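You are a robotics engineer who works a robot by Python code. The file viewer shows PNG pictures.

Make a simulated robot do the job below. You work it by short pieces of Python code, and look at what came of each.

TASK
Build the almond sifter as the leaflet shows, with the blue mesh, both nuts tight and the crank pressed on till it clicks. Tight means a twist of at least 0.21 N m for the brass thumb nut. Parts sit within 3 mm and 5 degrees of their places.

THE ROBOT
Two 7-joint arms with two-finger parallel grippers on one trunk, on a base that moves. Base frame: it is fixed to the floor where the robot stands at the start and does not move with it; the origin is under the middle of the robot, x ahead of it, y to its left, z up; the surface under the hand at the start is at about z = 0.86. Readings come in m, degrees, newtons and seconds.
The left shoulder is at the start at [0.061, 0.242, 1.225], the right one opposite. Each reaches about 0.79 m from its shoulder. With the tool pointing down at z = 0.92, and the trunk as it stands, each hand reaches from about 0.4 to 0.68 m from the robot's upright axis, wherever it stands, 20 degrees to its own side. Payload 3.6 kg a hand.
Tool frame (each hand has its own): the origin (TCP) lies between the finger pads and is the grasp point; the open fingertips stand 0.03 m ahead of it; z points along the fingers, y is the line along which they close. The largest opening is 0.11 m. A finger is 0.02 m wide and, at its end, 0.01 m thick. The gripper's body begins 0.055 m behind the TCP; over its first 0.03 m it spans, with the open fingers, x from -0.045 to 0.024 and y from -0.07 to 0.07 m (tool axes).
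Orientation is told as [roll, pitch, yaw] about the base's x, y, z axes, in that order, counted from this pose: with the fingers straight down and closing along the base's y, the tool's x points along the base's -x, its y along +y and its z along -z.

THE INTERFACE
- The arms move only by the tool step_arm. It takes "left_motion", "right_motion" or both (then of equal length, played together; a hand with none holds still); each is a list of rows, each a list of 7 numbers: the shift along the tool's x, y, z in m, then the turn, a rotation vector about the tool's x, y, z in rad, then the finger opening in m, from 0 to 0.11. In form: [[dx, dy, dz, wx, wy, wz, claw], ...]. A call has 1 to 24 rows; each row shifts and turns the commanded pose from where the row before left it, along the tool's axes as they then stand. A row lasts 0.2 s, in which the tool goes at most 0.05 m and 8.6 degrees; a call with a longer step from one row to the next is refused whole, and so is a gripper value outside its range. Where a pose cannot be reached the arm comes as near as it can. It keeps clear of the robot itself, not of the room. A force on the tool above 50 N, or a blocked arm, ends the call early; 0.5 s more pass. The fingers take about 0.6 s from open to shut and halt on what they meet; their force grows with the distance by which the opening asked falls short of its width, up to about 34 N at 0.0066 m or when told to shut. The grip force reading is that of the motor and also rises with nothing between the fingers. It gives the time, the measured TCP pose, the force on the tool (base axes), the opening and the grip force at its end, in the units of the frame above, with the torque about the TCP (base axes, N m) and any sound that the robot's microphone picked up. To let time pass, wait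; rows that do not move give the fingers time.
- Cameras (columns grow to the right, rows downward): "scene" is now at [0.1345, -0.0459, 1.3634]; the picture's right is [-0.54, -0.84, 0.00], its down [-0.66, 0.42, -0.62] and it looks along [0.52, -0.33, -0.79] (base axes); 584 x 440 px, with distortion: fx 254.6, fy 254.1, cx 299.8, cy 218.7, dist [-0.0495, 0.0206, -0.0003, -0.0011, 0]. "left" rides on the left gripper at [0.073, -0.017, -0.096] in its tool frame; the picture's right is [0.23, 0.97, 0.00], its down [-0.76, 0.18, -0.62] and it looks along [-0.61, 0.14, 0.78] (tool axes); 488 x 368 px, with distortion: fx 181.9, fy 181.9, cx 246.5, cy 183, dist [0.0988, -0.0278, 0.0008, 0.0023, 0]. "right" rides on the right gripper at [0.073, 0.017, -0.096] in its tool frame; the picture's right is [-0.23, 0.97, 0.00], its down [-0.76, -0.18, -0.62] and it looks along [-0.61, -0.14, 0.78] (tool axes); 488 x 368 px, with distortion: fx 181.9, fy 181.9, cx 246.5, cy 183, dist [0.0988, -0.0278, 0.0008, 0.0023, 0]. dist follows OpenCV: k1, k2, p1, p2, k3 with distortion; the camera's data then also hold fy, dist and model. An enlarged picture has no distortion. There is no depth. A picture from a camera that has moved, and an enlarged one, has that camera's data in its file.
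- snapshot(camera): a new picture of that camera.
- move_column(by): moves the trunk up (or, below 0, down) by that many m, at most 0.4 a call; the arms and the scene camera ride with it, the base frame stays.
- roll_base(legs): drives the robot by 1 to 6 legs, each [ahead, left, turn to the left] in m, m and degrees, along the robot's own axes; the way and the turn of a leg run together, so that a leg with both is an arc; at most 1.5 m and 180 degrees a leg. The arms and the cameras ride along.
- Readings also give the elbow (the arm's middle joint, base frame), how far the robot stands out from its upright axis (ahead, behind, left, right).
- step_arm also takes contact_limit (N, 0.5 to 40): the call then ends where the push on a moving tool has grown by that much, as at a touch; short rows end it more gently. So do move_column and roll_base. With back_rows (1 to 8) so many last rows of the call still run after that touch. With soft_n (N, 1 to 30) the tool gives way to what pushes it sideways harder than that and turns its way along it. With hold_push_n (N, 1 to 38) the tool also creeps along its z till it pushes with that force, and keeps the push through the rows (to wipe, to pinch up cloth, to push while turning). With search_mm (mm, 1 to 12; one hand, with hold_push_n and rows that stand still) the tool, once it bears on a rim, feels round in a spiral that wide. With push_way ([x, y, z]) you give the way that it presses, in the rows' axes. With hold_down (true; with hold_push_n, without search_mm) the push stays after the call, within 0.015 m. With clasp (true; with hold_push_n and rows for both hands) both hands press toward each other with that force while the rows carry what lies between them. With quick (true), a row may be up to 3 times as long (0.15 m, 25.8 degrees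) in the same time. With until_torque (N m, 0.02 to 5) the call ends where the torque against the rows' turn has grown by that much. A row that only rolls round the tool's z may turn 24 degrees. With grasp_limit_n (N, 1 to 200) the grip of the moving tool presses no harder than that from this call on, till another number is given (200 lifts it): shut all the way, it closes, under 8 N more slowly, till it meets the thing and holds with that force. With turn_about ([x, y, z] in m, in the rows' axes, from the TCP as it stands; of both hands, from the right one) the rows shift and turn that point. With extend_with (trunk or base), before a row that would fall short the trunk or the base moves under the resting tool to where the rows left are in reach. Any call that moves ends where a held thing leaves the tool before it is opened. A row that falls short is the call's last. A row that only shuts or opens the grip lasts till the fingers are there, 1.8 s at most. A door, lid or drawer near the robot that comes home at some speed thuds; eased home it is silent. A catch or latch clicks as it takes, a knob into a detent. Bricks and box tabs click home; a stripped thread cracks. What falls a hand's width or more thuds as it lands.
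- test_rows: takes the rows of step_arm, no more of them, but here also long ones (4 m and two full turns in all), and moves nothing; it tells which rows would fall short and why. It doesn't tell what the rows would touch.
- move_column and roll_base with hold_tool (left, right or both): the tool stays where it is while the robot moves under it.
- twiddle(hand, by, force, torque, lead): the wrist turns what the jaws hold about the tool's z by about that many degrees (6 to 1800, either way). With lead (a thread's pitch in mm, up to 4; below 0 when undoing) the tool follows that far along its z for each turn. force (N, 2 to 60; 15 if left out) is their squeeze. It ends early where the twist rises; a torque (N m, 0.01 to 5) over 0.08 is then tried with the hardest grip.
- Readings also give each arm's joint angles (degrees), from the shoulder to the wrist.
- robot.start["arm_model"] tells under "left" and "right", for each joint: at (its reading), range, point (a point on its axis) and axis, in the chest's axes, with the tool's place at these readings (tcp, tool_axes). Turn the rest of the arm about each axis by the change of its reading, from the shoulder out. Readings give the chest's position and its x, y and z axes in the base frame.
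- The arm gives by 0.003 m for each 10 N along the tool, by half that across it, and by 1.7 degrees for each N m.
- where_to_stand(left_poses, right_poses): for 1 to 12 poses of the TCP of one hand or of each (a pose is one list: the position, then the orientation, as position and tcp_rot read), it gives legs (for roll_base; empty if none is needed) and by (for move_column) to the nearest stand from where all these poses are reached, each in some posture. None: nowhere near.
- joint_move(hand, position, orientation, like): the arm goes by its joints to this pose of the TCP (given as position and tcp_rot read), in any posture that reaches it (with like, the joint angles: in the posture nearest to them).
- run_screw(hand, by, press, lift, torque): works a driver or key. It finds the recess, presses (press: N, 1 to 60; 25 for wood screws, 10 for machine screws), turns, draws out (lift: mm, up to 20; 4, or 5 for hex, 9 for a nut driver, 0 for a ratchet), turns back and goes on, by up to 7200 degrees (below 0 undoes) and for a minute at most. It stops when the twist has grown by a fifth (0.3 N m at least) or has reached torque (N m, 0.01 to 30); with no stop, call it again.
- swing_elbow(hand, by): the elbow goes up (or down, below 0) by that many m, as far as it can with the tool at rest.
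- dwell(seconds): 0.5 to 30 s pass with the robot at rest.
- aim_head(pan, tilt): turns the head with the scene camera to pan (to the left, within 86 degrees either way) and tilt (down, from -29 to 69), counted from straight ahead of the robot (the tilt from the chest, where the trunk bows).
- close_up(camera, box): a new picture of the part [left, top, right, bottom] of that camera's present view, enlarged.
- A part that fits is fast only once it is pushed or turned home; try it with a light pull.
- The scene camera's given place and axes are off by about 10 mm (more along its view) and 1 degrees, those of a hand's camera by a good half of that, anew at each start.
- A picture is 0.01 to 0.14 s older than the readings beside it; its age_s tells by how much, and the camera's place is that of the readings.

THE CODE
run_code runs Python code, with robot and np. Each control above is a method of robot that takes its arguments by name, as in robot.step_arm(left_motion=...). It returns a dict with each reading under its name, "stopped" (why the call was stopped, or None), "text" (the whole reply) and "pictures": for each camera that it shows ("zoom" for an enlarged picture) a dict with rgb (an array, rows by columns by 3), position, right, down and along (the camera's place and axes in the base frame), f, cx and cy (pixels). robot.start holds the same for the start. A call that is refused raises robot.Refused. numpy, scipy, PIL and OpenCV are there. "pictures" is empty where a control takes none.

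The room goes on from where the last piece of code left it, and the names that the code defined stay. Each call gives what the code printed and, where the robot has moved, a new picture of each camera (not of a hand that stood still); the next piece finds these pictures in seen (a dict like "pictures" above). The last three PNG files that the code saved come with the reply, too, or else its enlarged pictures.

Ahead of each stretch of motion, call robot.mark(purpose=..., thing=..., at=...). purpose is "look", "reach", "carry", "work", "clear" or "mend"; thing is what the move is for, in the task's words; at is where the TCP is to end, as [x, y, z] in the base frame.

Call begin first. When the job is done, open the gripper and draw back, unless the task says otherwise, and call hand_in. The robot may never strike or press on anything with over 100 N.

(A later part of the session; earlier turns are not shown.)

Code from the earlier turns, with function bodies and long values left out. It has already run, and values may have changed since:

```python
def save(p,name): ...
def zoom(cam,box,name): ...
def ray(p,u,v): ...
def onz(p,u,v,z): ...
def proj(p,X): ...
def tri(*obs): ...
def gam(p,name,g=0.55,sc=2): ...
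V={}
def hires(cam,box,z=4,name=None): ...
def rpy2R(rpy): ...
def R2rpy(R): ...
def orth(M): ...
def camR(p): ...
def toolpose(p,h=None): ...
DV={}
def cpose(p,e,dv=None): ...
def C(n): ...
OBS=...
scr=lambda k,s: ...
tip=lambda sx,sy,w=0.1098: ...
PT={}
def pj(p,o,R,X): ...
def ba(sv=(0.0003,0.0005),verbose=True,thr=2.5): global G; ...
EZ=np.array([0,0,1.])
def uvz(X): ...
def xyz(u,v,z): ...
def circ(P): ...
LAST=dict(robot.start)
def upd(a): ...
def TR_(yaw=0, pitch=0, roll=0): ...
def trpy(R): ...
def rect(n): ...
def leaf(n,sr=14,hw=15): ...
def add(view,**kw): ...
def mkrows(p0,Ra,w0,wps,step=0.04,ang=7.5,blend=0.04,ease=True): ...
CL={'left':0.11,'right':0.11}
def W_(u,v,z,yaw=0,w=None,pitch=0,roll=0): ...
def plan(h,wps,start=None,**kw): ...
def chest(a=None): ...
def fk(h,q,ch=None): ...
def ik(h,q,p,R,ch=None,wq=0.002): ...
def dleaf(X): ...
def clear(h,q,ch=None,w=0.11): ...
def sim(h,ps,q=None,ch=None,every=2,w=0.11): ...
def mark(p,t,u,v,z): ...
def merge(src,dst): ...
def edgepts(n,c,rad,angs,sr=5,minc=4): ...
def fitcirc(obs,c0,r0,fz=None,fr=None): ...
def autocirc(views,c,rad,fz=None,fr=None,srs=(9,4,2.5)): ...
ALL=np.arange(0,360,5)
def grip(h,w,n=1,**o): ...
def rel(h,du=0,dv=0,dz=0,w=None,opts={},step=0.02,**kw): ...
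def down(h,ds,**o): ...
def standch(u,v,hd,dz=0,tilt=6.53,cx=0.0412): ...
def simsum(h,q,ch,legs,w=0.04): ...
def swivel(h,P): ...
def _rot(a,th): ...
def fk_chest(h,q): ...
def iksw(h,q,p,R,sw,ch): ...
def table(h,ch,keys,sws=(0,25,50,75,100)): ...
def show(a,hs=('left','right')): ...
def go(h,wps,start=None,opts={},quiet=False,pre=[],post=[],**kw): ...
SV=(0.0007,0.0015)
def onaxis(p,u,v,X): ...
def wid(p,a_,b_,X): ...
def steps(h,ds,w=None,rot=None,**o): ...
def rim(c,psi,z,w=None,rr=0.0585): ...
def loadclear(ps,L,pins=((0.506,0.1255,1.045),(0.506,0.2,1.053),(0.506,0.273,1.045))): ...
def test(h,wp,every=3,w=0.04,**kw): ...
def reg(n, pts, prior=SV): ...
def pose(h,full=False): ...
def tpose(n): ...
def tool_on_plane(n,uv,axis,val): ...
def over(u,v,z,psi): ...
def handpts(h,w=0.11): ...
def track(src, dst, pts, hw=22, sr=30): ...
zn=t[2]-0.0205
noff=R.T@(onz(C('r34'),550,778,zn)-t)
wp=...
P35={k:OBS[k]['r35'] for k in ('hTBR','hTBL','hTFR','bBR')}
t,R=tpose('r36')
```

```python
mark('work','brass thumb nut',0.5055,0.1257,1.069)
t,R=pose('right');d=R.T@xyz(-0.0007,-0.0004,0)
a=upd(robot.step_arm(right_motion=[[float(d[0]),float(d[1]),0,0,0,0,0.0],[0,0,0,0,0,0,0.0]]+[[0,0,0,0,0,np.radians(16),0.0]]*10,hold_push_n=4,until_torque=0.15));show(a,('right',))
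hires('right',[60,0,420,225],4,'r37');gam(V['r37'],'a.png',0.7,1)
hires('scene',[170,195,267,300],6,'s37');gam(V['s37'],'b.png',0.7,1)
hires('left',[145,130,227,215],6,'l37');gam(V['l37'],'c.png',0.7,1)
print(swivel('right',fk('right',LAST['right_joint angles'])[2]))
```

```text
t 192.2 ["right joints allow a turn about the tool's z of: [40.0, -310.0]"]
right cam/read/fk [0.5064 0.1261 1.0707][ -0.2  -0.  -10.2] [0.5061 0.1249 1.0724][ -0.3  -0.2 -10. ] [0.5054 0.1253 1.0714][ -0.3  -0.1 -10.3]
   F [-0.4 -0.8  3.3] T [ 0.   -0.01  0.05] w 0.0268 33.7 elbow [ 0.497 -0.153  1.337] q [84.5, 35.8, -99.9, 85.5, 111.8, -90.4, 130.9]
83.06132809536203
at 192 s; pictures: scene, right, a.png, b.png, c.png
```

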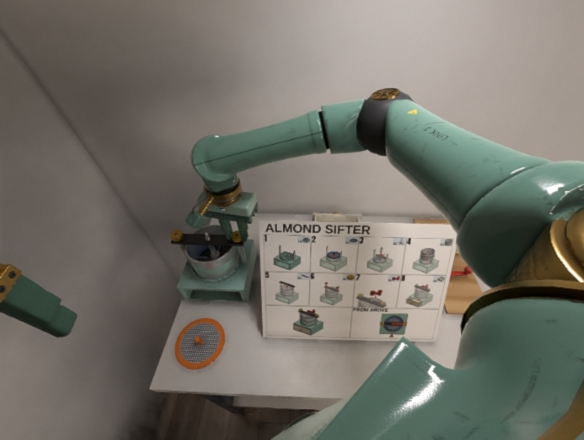

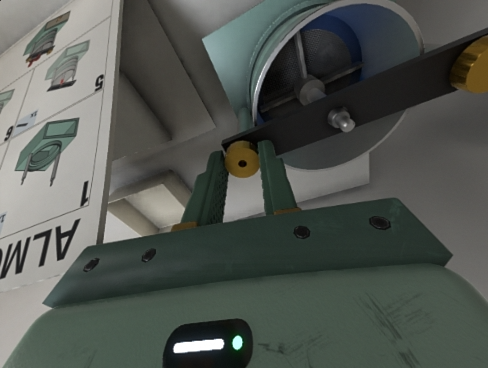

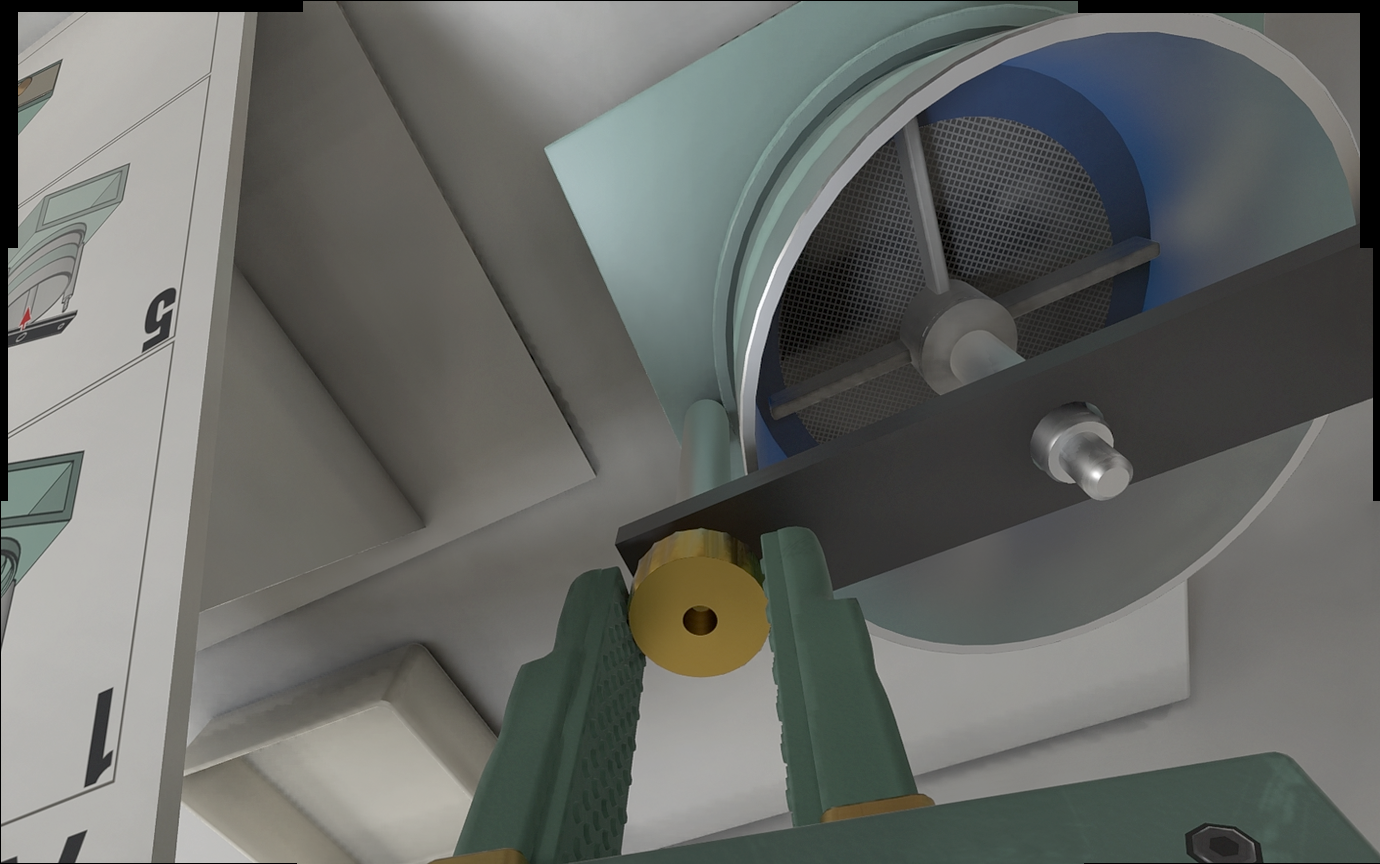

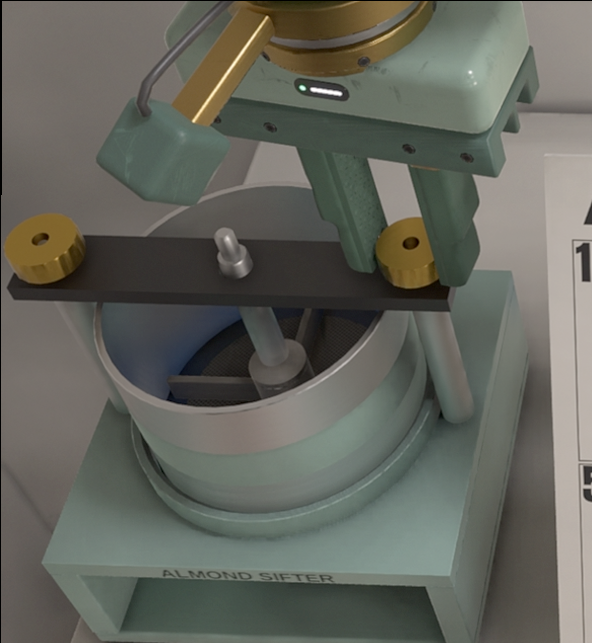

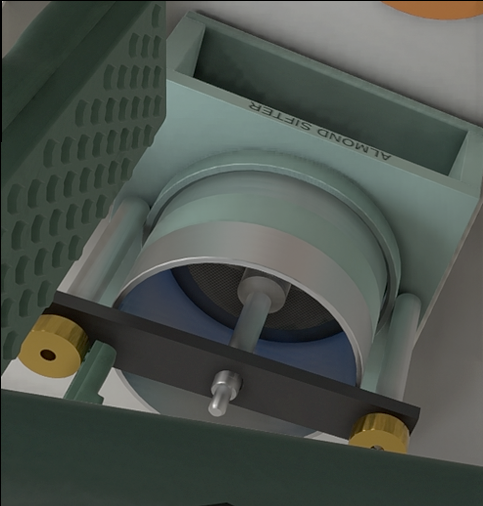

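```python
a=upd(robot.twiddle(hand='right',by=720,force=15,torque=0.3,lead=1.0));show(a,('right',))
cl=clear('right',LAST['right_joint angles'],w=0.04);sw=swivel('right',fk('right',LAST['right_joint angles'])[2]);print(sw,cl)
if 'rose' not in a['text'] and not a['stopped'] and 30<sw<125:
    a=upd(robot.twiddle(hand='right',by=1300,force=15,torque=0.3,lead=1.0));show(a,('right',))
CL['right']=0.043
hires('right',[60,0,420,225],5,'r38');gam(V['r38'],'a.png',0.7,1)
hires('scene',[170,195,267,300],6,'s38');gam(V['s38'],'b.png',0.7,1)
hires('left',[145,130,227,215],6,'l38');gam(V['l38'],'c.png',0.7,1)
```

```text
t 223.0 ['fingers rolled: 720.0', 'strokes: 5']
right cam/read/fk [0.5047 0.1256 1.0703][ -0.6  -0.3 -10.8] [0.5043 0.1264 1.0703][ -0.6  -0.4 -10.8] [0.5052 0.1254 1.0703][ -0.6  -0.4 -10.9]
   F [0.4 0.3 0. ] T [-0.02 -0.01  0.01] w 0.0421 0.1 elbow [ 0.493 -0.156  1.324] q [81.0, 36.0, -94.7, 85.6, 110.2, -94.6, 133.2]
87.3561999669377 {'up': np.float64(0.14444526376980496), 'fore': np.float64(0.10087576746355471), 'wr': np.float64(0.03713372028188176), 'hand': np.float64(0.010330524669800816), 'wall': np.float64(0.21933647872551532)}
t 259.4 ['fingers rolled: 626.0', 'strokes: 6', 'stopped: the twist at the wrist rose to the torque asked for']
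right cam/read/fk [0.5043 0.1265 1.0697][-0.   1.3 81.1] [0.5058 0.125  1.0698][-0.1  1.3 81.2] [0.5054 0.1263 1.0693][ 0.   1.2 81.1]
   F [0.6 0.1 0.1] T [-0.01  0.02  0.01] w 0.0421 0.1 elbow [ 0.49  -0.154  1.294] q [74.0, 35.3, -84.0, 84.4, 108.5, -103.2, 43.2]
at 259 s; pictures: scene, right, a.png, b.png, c.png
```

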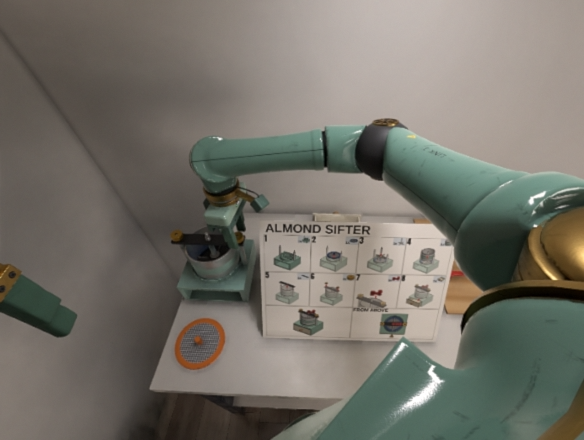

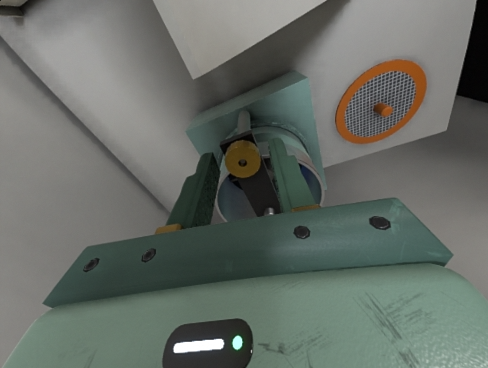

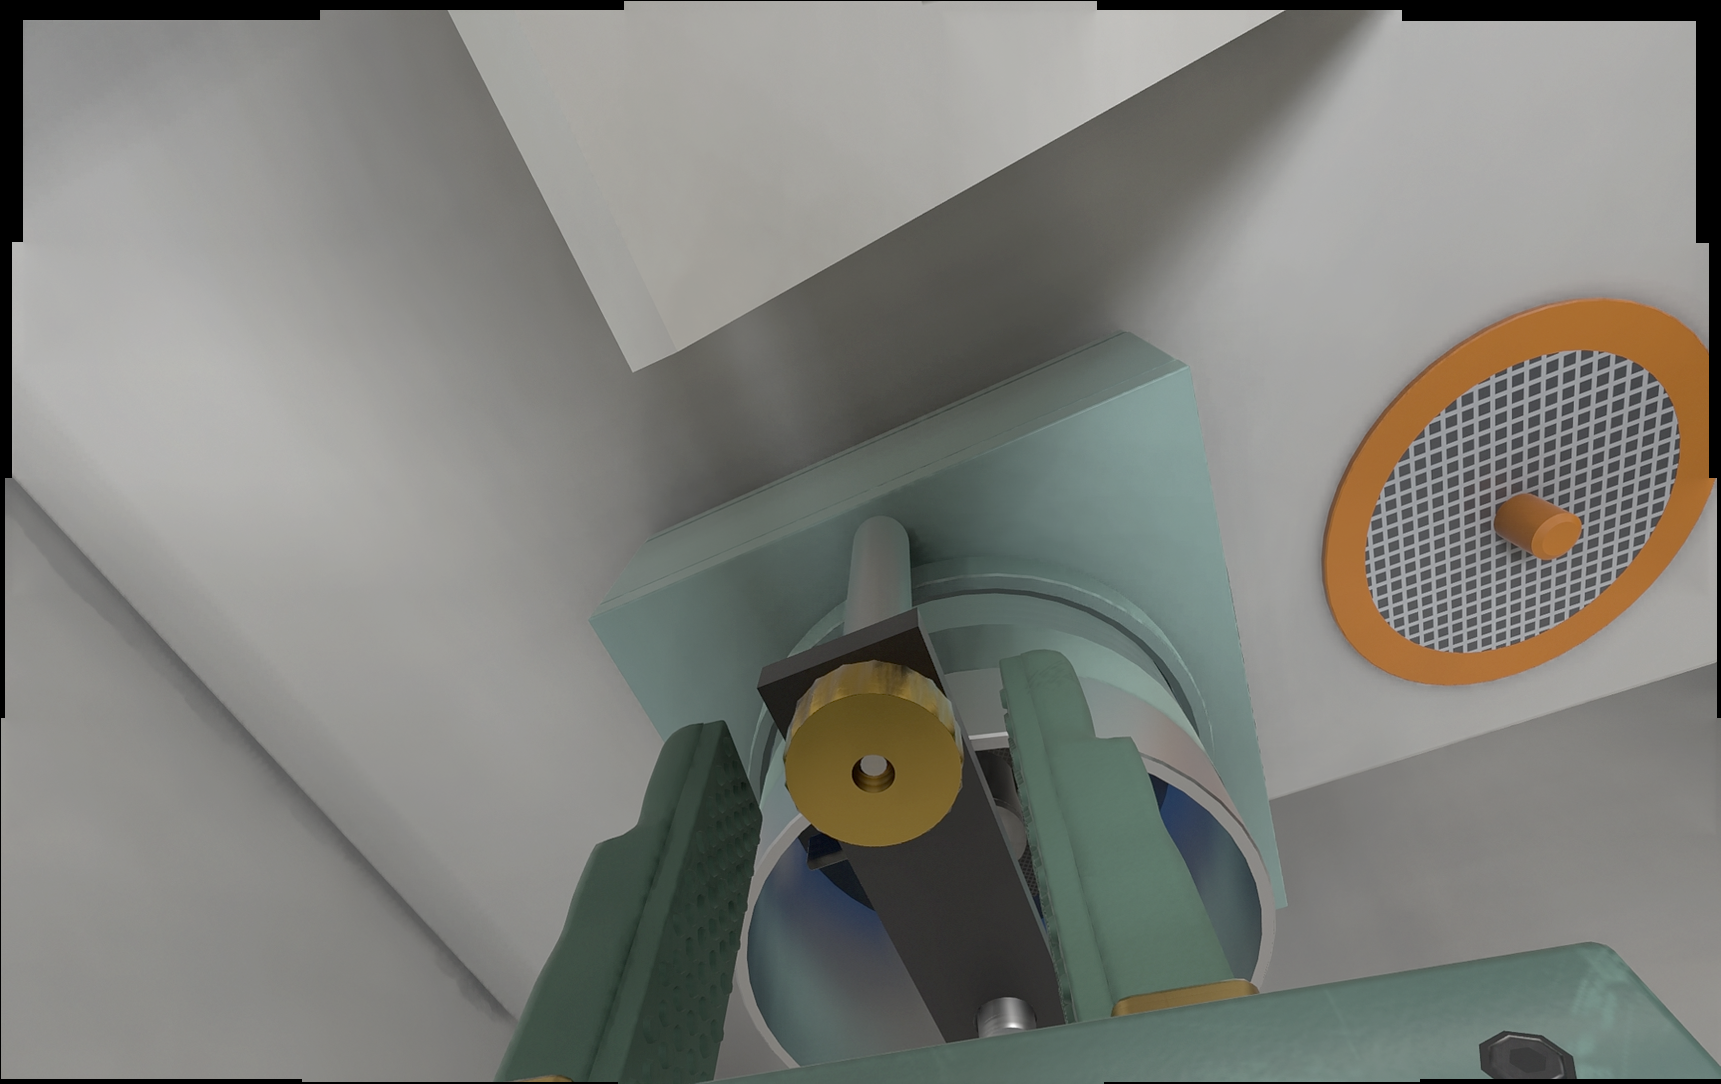

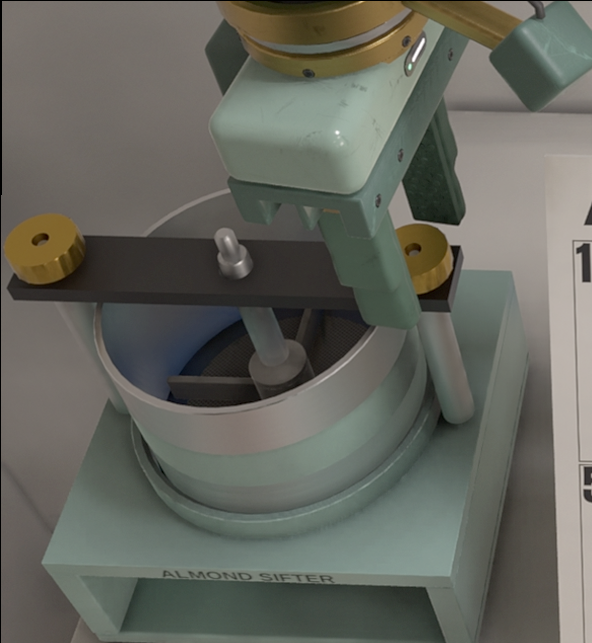

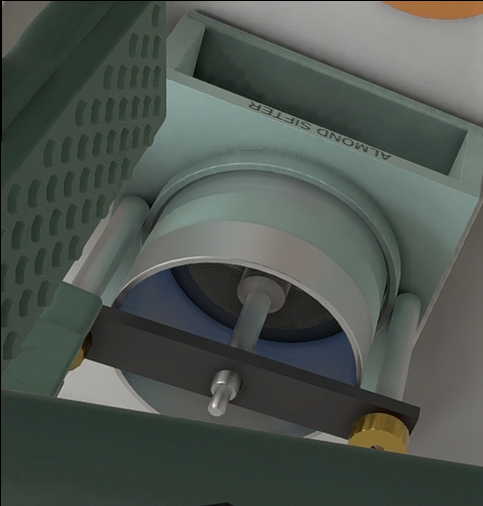

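```python
a=grip('right',0.0);print(a['right_ft_torque'],a['right_finger_force'])
a=upd(robot.step_arm(right_motion=[[0,0,0,0,0,np.radians(0.3),0.0]]*9+[[0,0,0,0,0,0,0.0]]*3,until_torque=0.36));show(a,('right',))
```

```text
[0.02, -0.05, -0.08] 33.9
t 263.3 ["right joints allow a turn about the tool's z of: [130.0, -220.0]", 'stopped in row 7 (right hand): the torque grew by the amount asked; the commanded pose is now the measured one']
right cam/read/fk [0.5061 0.1284 1.0677][ 0.1  1.4 79.6] [0.5059 0.1253 1.0697][ 0.   1.4 79.8] [0.5057 0.1262 1.0689][-0.   1.3 79.6]
   F [-1.4 -0.7  0.4] T [ 0.02 -0.    0.  ] w 0.0265 34.1 elbow [ 0.489 -0.156  1.294] q [74.1, 35.2, -84.2, 84.1, 108.6, -103.1, 44.5]
at 263 s; pictures: scene, right
```

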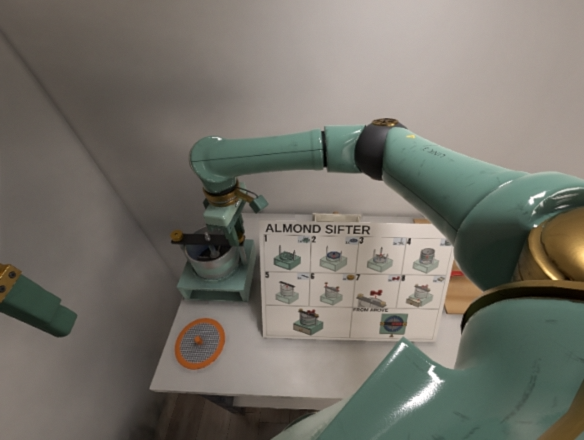

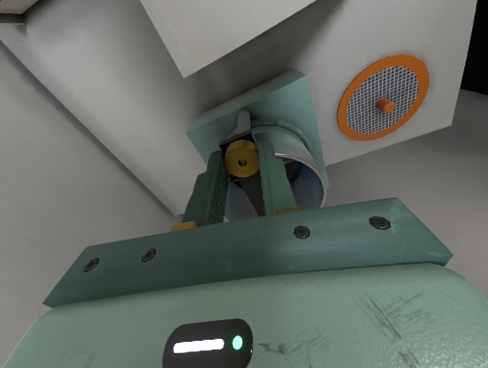

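```python
add('r33',nutR=(562.5,642.5),trayC=(1031,638),hubT=(632,992));add('r14b',hubT=(903,475))
ba(SV,verbose=False);DV['r13b']=DV['r13'];print(uvz(PT['hubT']))
hc,rad=autocirc({'r13b':ALL,'r14b':ALL,'r33':ALL},PT['hubT']-0.001*EZ,0.012,srs=(5,3,2))
print('knob',uvz(tri((C('r13b'),602,697),(C('r14b'),762,845),(C('r24'),85,760),(C('r33'),443,992))[0]))
print('arm corner',uvz(tri((C('r13b'),498,648),(C('r14b'),608,760),(C('r24'),143,661),(C('r33'),452,890))[0]))
r=C('r14b');za=0.886
for nm,pts in (('r14b',[(800,536),(618,752)]),('r14b',[(872,548),(716,728)]),('r33',[(612,960),(462,895)]),('r33',[(588,990),(500,953)])):
    P=[uvz(onz(C(nm),*uv,za)) for uv in pts];d=P[1]-P[0];print(P,np.degrees(np.arctan2(d[1],d[0])))
for nm,uv in (('r33',(632,901)),('r14b',(742,368))):
    r=C(nm);d=(hc-r['position'])*[1,1,0];d/=np.linalg.norm(d);print('bottom',uvz(onaxis(r,*uv,hc-0.012*d)))
hu=uvz(hc)
wp=[W_(0.508,0.130,1.125,82),W_(0.58,0.11,1.19,85),W_(0.595,-0.2,1.19,88),W_(0.57,-0.46,1.14,92),W_(hu[0]+0.003,hu[1]-0.004,1.03,93),W_(hu[0],hu[1],0.955,93)]
test('right',wp+[W_(hu[0],hu[1],0.903,93)],step=0.049,blend=0.05,every=1)
```

```text
[ 0.5201 -0.4472  0.8888]
circle [ 0.5193 -0.4477  0.8889] 0.01109 0.17 212
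knob [ 0.5185 -0.4955  0.9103]
arm corner [ 0.5122 -0.4986  0.8853]
[array([ 0.5154, -0.4579,  0.886 ]), array([ 0.5124, -0.4964,  0.886 ])] -94.47127680134346
[array([ 0.5271, -0.4583,  0.886 ]), array([ 0.5254, -0.49  ,  0.886 ])] -93.12351006504754
[array([ 0.5147, -0.4555,  0.886 ]), array([ 0.5124, -0.4961,  0.886 ])] -93.30423957887736
[array([ 0.5266, -0.456 ,  0.886 ]), array([ 0.5251, -0.4809,  0.886 ])] -93.49055349766978
bottom [ 0.5082 -0.4527  0.869 ]
bottom [ 0.5084 -0.4408  0.8671]
0 [0.507 0.128 1.093] 0.0 [  77.   36.  -84.   86.  111. -105.   45.] elb [ 0.49 -0.16  1.31] {'up': 0.13, 'fore': 0.118, 'wr': 0.056, 'hand': 0.05, 'wall': 0.209}
1 [0.521 0.126 1.136] 0.0 [  81.   37.  -83.   86.  117. -110.   44.] elb [ 0.5  -0.16  1.33] {'up': 0.152, 'fore': 0.158, 'wr': 0.092, 'hand': 0.058, 'wall': 0.195}
2 [0.555 0.116 1.167] 0.0 [  84.   39.  -81.   81.  121. -114.   38.] elb [ 0.5  -0.17  1.35] {'up': 0.168, 'fore': 0.175, 'wr': 0.126, 'hand': 0.059, 'wall': 0.162}
3 [0.577 0.09  1.186] 0.0 [  86.   43.  -80.   81.  124. -117.   35.] elb [ 0.5  -0.19  1.35] {'up': 0.177, 'fore': 0.184, 'wr': 0.146, 'hand': 0.068, 'wall': 0.14}
4 [0.583 0.045 1.19 ] 0.0 [  85.   51.  -80.   88.  125. -117.   33.] elb [ 0.5  -0.23  1.36] {'up': 0.179, 'fore': 0.186, 'wr': 0.151, 'hand': 0.072, 'wall': 0.134}
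5 [ 0.586 -0.004  1.19 ] 0.0 [  84.   59.  -79.   95.  126. -117.   31.] elb [ 0.5  -0.28  1.36] {'up': 0.179, 'fore': 0.186, 'wr': 0.152, 'hand': 0.074, 'wall': 0.132}
6 [ 0.588 -0.053  1.19 ] 0.0 [  83.   68.  -78.  100.  126. -116.   27.] elb [ 0.49 -0.32  1.36] {'up': 0.181, 'fore': 0.188, 'wr': 0.153, 'hand': 0.076, 'wall': 0.13}
7 [ 0.59  -0.101  1.19 ] 0.0 [  82.   76.  -77.  104.  126. -114.   22.] elb [ 0.47 -0.36  1.36] {'up': 0.186, 'fore': 0.193, 'wr': 0.154, 'hand': 0.079, 'wall': 0.128}
8 [ 0.593 -0.15   1.19 ] 0.0 [  81.   84.  -77.  106.  126. -113.   15.] elb [ 0.45 -0.4   1.37] {'up': 0.199, 'fore': 0.201, 'wr': 0.155, 'hand': 0.081, 'wall': 0.125}
9 [ 0.593 -0.199  1.188] 0.0 [  80.   91.  -78.  108.  126. -110.    7.] elb [ 0.42 -0.43  1.38] {'up': 0.218, 'fore': 0.206, 'wr': 0.154, 'hand': 0.08, 'wall': 0.125}
10 [ 0.59  -0.247  1.181] 0.0 [  80.   98.  -81.  108.  124. -106.   -2.] elb [ 0.39 -0.46  1.38] {'up': 0.239, 'fore': 0.206, 'wr': 0.146, 'hand': 0.075, 'wall': 0.128}
11 [ 0.586 -0.295  1.172] 0.0 [  81.  105.  -84.  108.  123. -102.  -12.] elb [ 0.36 -0.48  1.39] {'up': 0.259, 'fore': 0.201, 'wr': 0.136, 'hand': 0.068, 'wall': 0.133}
12 [ 0.581 -0.343  1.163] 0.0 [ 82. 111. -88. 106. 122. -99. -22.] elb [ 0.34 -0.5   1.39] {'up': 0.275, 'fore': 0.194, 'wr': 0.126, 'hand': 0.061, 'wall': 0.138}
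13 [ 0.577 -0.391  1.153] 0.0 [ 84. 115. -92. 102. 121. -97. -32.] elb [ 0.32 -0.51  1.39] {'up': 0.287, 'fore': 0.19, 'wr': 0.119, 'hand': 0.061, 'wall': 0.142}
14 [ 0.571 -0.434  1.141] 0.0 [ 86. 119. -96.  98. 120. -95. -41.] elb [ 0.3  -0.51  1.38] {'up': 0.293, 'fore': 0.188, 'wr': 0.121, 'hand': 0.086, 'wall': 0.147}
15 [ 0.558 -0.455  1.113] 0.0 [  89.  121. -102.   97.  116.  -90.  -47.] elb [ 0.29 -0.52  1.38] {'up': 0.295, 'fore': 0.169, 'wr': 0.107, 'hand': 0.089, 'wall': 0.16}
16 [ 0.54  -0.455  1.07 ] 0.0 [  91.  122. -111.   99.  110.  -81.  -49.] elb [ 0.28 -0.52  1.37] {'up': 0.294, 'fore': 0.128, 'wr': 0.074, 'hand': 0.062, 'wall': 0.178}
17 [ 0.525 -0.452  1.025] 0.0 [  95.  121. -121.   98.  104.  -73.  -51.] elb [ 0.28 -0.52  1.35] {'up': 0.286, 'fore': 0.089, 'wr': 0.052, 'hand': 0.051, 'wall': 0.193}
18 [ 0.52  -0.449  0.976] 0.0 [  98.  117. -133.   94.  100.  -62.  -53.] elb [ 0.3  -0.51  1.34] {'up': 0.269, 'fore': 0.058, 'wr': 0.047, 'hand': 0.051, 'wall': 0.198}
19 [ 0.519 -0.448  0.927] 0.0 [  94.  106. -146.   87.  104.  -43.  -59.] elb [ 0.35 -0.49  1.35] {'up': 0.24, 'fore': 0.048, 'wr': 0.046, 'hand': 0.064, 'wall': 0.199}
20 [ 0.519 -0.448  0.903] 0.0 [  79.   95. -146.   83.  117.  -27.  -69.] elb [ 0.39 -0.46  1.35] {'up': 0.214, 'fore': 0.045, 'wr': 0.05, 'hand': 0.073, 'wall': 0.199}
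21 every row is in reach
at 263 s; pictures: scene
```

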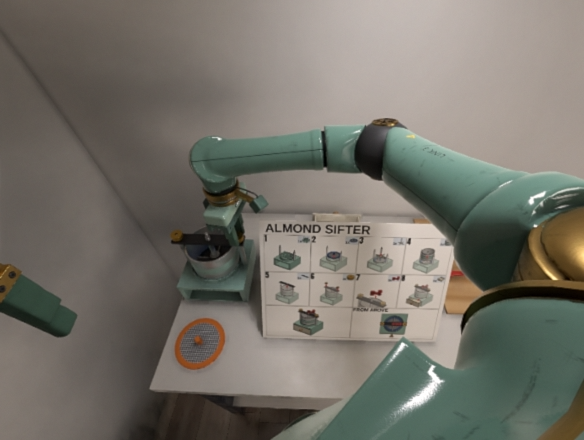

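```python
wp=[W_(0.508,0.130,1.125,82),W_(0.58,0.11,1.19,83),W_(0.60,-0.2,1.19,85),W_(0.575,-0.46,1.14,87),W_(0.523,-0.452,1.03,87),W_(0.5197,-0.4475,0.96,87)]
mark('clear','brass thumb nut',0.508,0.13,1.125)
a=grip('right',0.042)
mark('reach','crank',0.5197,-0.4475,0.903)
a=go('right',wp,step=0.049,blend=0.05)
hires('right',[130,0,360,225],5,'r39');save(V['r39'],'a.png')
hires('scene',[160,195,257,300],6,'s39');gam(V['s39'],'b.png',0.7,2)
hires('left',[145,130,227,215],6,'l39');gam(V['l39'],'c.png',0.7,1)
```

```text
t 268.4 ["right joints allow a turn about the tool's z of: [230.0, -120.0]"]
right cam/read/fk [ 0.5195 -0.4485  0.9612][ 0.1  0.  87. ] [ 0.5212 -0.4485  0.9616][ 0.3  0.1 87. ] [ 0.5188 -0.449   0.9608][ 0.2  0.1 87. ]
   F [-1.   0.5  0.2] T [0.02 0.03 0.02] w 0.0422 0.1 elbow [ 0.315 -0.505  1.349] q [97.0, 114.1, -137.0, 91.7, 100.5, -56.2, -48.8]
at 268 s; pictures: scene, right, a.png, b.png, c.png
```

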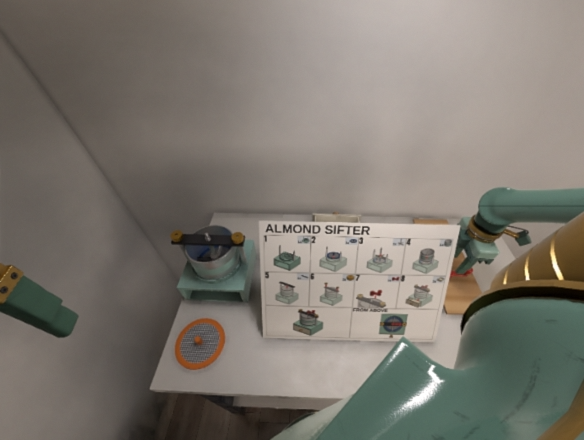

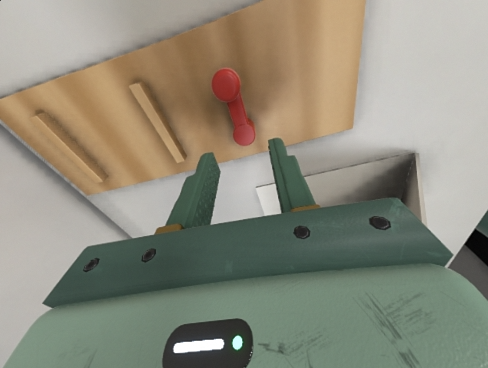

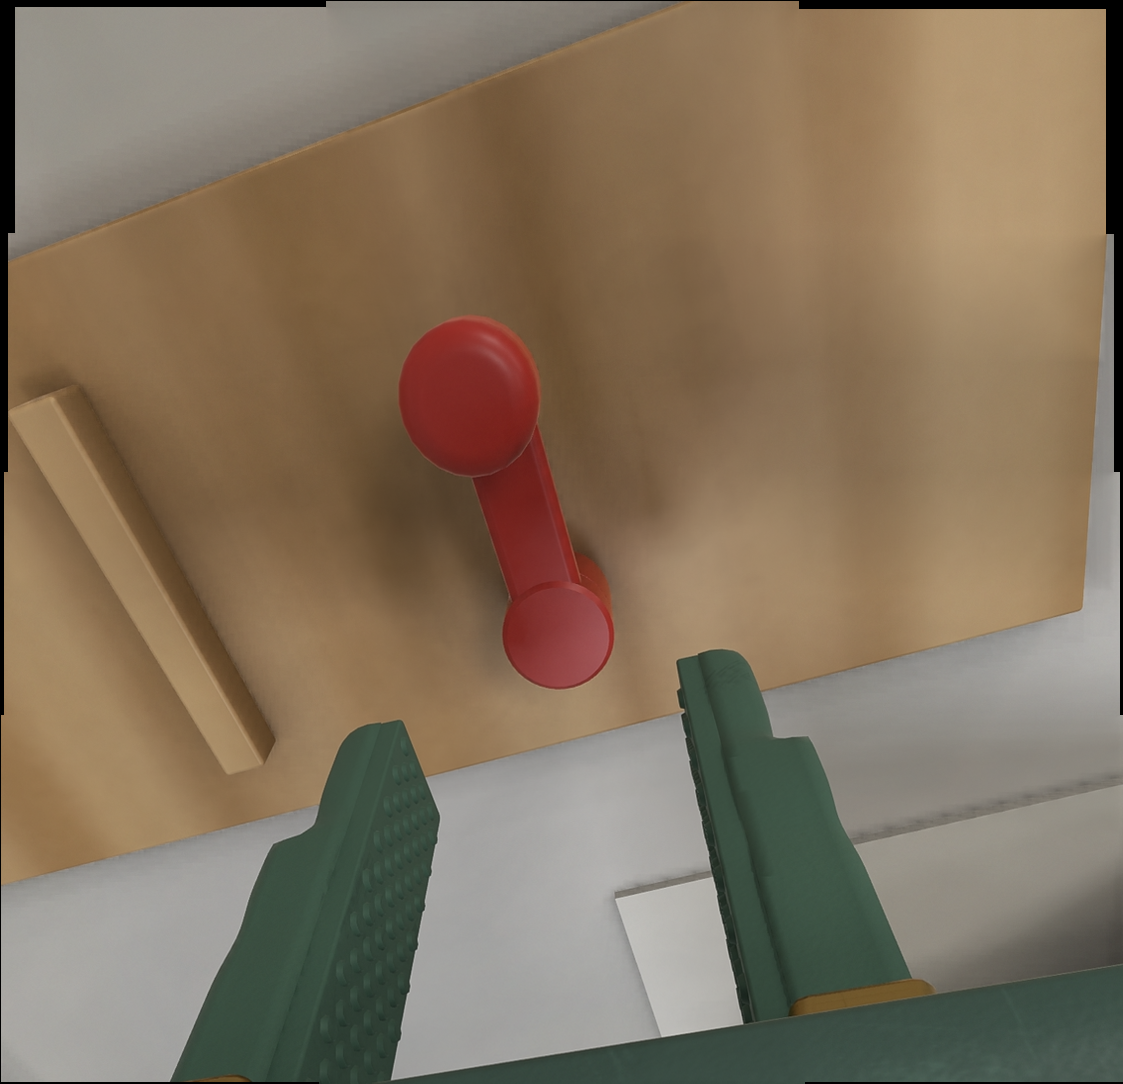

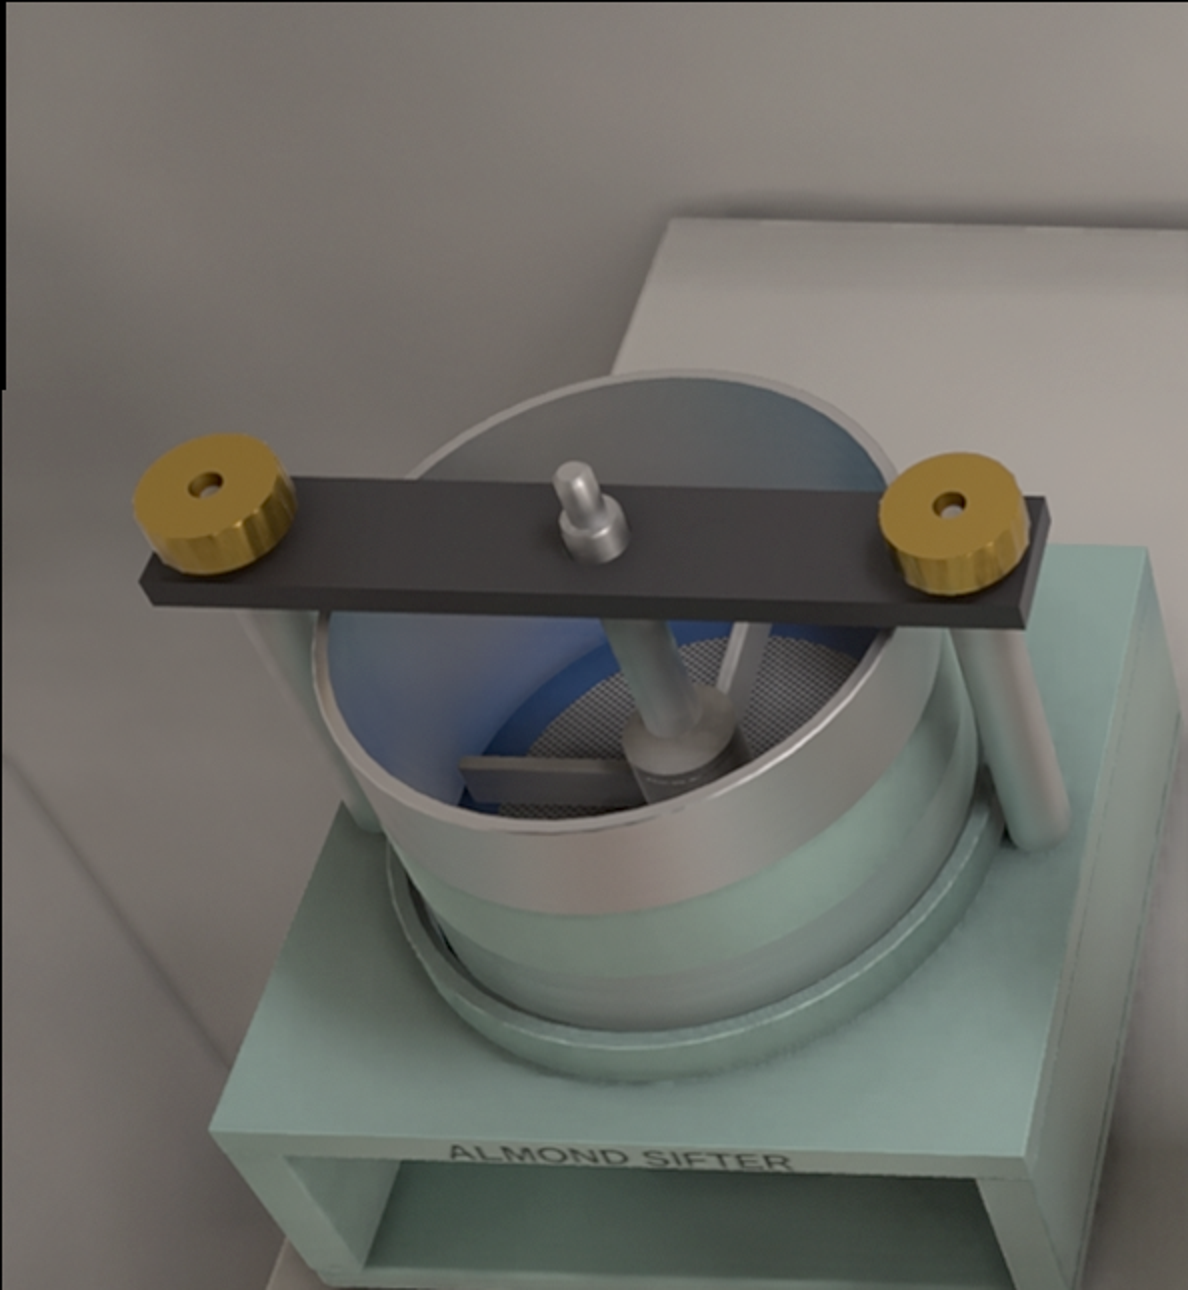

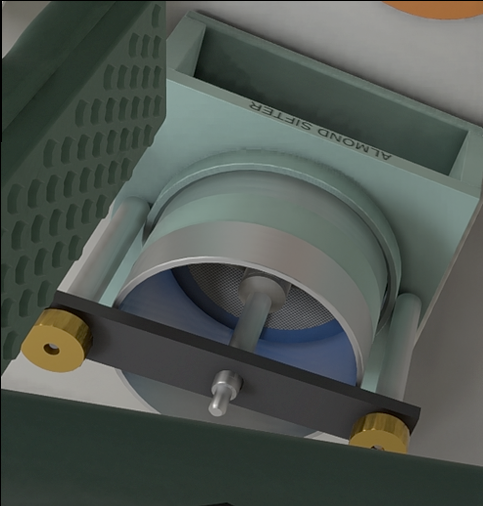

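```python
add('r39',hubT=(558,637),trayC=(1081,609));ba(SV,verbose=False);hu=uvz(PT['hubT']);print(hu)
r=C('r39');k=uvz(onz(r,469.5,399,0.906));d=k-hu;ang=np.degrees(np.arctan2(d[1],d[0]));print(k,ang)
P=[uvz(onz(r,*uv,0.885)) for uv in [(510,598),(473,480)]];d=P[1]-P[0];print(np.degrees(np.arctan2(d[1],d[0])))
t,R=tpose('r39');print(uvz(t),DV['r39'])
a=go('right',[W_(hu[0],hu[1],0.9015,87,roll=-0.1)],start=(t,R),step=0.02)
if not a['stopped']:
    a=grip('right',0.0);show(a,('right',))
hires('right',[130,0,360,225],5,'r40');save(V['r40'],'a.png')
```

```text
[ 0.5196 -0.4473  0.8889]
[ 0.5192 -0.4952  0.906 ] -90.52572293457028
-91.38909084389738
[ 0.5201 -0.4481  0.9621] [ 0.0007  0.0002  0.0009  0.0001 -0.0007  0.0009]
t 269.8 ["right joints allow a turn about the tool's z of: [240.0, -110.0]"]
right cam/read/fk [ 0.5189 -0.4458  0.8991][-0.3  0.1 86.9] [ 0.5195 -0.4458  0.8993][-0.4 -0.1 87. ] [ 0.5207 -0.4471  0.8993][-0.3 -0.1 86.9]
   F [ 0.2  0.8 -0.2] T [ 0.   -0.01  0.01] w 0.0422 0.1 elbow [ 0.398 -0.452  1.353] q [79.7, 93.7, -147.8, 82.2, 118.4, -24.9, -64.5]
t 270.5 ["right joints allow a turn about the tool's z of: [240.0, -110.0]"]
right cam/read/fk [ 0.5185 -0.4458  0.8995][-0.2  0.1 86.8] [ 0.5192 -0.4457  0.8997][-0.4  0.  86.9] [ 0.5207 -0.4466  0.8998][-0.3 -0.1 86.9]
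   F [0.1 0.3 0.9] T [-0.03  0.02  0.02] w 0.0211 33.9 elbow [ 0.398 -0.455  1.35 ] q [79.7, 93.8, -147.6, 82.3, 118.1, -25.1, -64.2]
at 271 s; pictures: scene, right, a.png
```

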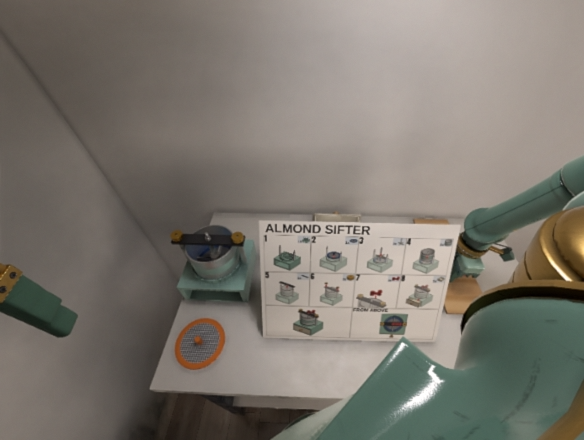

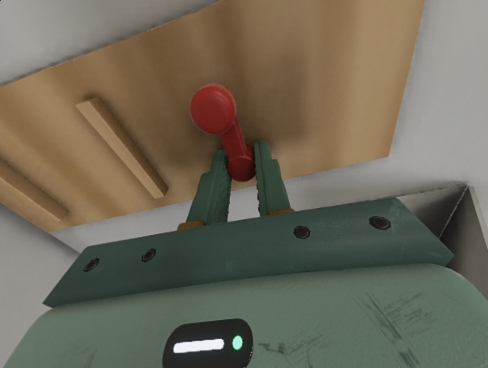

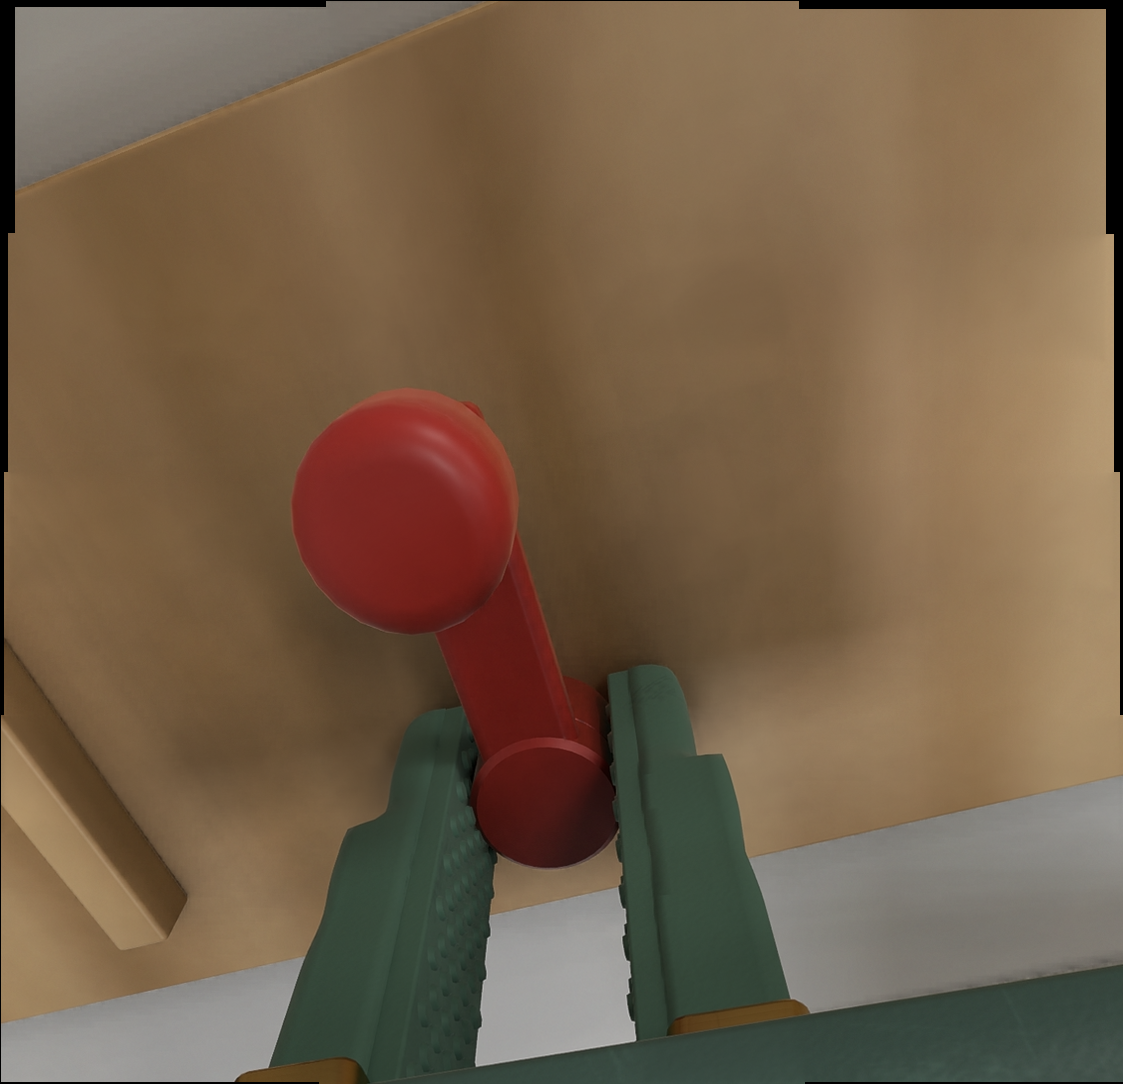

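```python
coff=tool_on_plane('r40',(546.5,810),2,0.0107);kk=tool_on_plane('r40',(405,516),2,-0.0064);print(coff,kk,np.degrees(np.arctan2(*(kk-coff)[1::-1])))
wp=[W_(0.523,-0.452,1.02,87),W_(0.585,-0.45,1.13,87),W_(0.615,-0.3,1.165,87),W_(0.605,0.15,1.16,88),W_(0.5062,0.2005,1.135,88),W_(0.5062,0.2005,1.096,88)]
rows,ps=plan('right',wp,step=0.049);loadclear(ps,np.array([(0.06,0,0.02),(0.06,0.012,-0.01),(0,0,0.032)]))
if test('right',wp,step=0.049,blend=0.04,w=0.022,every=4):
    mark('carry','crank',0.5062,0.2,1.073)
    a=go('right',wp,step=0.049,blend=0.04)
    hires('right',[130,0,360,225],5,'r41');gam(V['r41'],'a.png',0.7,1)
    hires('scene',[160,195,257,300],6,'s41');gam(V['s41'],'b.png',0.7,2)
    hires('left',[145,130,227,215],6,'l41');gam(V['l41'],'c.png',0.7,1)
```

```text
[ 0.001  -0.0003  0.0107] [ 0.049  -0.002  -0.0064] -2.131157524685461
load: leaflet, wall, pins [0.0768 0.1611 0.011 ] [19  9 21]
0 [ 0.52  -0.447  0.924] 0.0 [  77.  100. -138.   87.  110.  -33.  -57.] elb [ 0.38 -0.47  1.36] {'up': 0.234, 'fore': 0.046, 'wr': 0.046, 'hand': 0.067, 'wall': 0.198}
4 [ 0.57  -0.45   1.103] 0.0 [ 70. 117. -96.  95. 119. -75. -47.] elb [ 0.31 -0.51  1.42] {'up': 0.301, 'fore': 0.162, 'wr': 0.102, 'hand': 0.078, 'wall': 0.148}
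8 [ 0.613 -0.296  1.163] 0.0 [ 67. 102. -74. 101. 123. -97. -15.] elb [ 0.38 -0.47  1.4 ] {'up': 0.256, 'fore': 0.202, 'wr': 0.145, 'hand': 0.102, 'wall': 0.105}
12 [ 0.611 -0.105  1.163] 0.0 [  73.   74.  -71.   99.  121. -111.   16.] elb [ 0.47 -0.36  1.35] {'up': 0.172, 'fore': 0.178, 'wr': 0.143, 'hand': 0.099, 'wall': 0.107}
16 [0.606 0.087 1.161] 0.0 [  80.   41.  -75.   74.  118. -116.   25.] elb [ 0.5  -0.18  1.33] {'up': 0.156, 'fore': 0.163, 'wr': 0.141, 'hand': 0.096, 'wall': 0.112}
20 [0.506 0.2   1.12 ] 0.0 [  79.   22.  -79.   69.  113. -110.   36.] elb [ 0.47 -0.09  1.31] {'up': 0.136, 'fore': 0.14, 'wr': 0.125, 'hand': 0.09, 'wall': 0.212}
21 [0.506 0.2   1.096] 0.0 [  76.   22.  -80.   68.  109. -108.   34.] elb [ 0.47 -0.09  1.3 ] {'up': 0.124, 'fore': 0.122, 'wr': 0.112, 'hand': 0.069, 'wall': 0.212}
22 every row is in reach
t 276.0 ["right joints allow a turn about the tool's z of: [140.0, -210.0]"]
right cam/read/fk [0.5067 0.199  1.0962][-0.1  0.2 87.9] [0.5076 0.1984 1.0956][-0.1  0.  87.8] [0.5068 0.1993 1.0959][-0.1  0.  87.8]
   F [ 0.1 -0.2  0.1] T [-0.02  0.04 -0.02] w 0.0211 33.3 elbow [ 0.462 -0.088  1.288] q [73.1, 21.7, -73.7, 68.2, 107.0, -112.0, 35.5]
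at 276 s; pictures: scene, right, a.png, b.png, c.png
```

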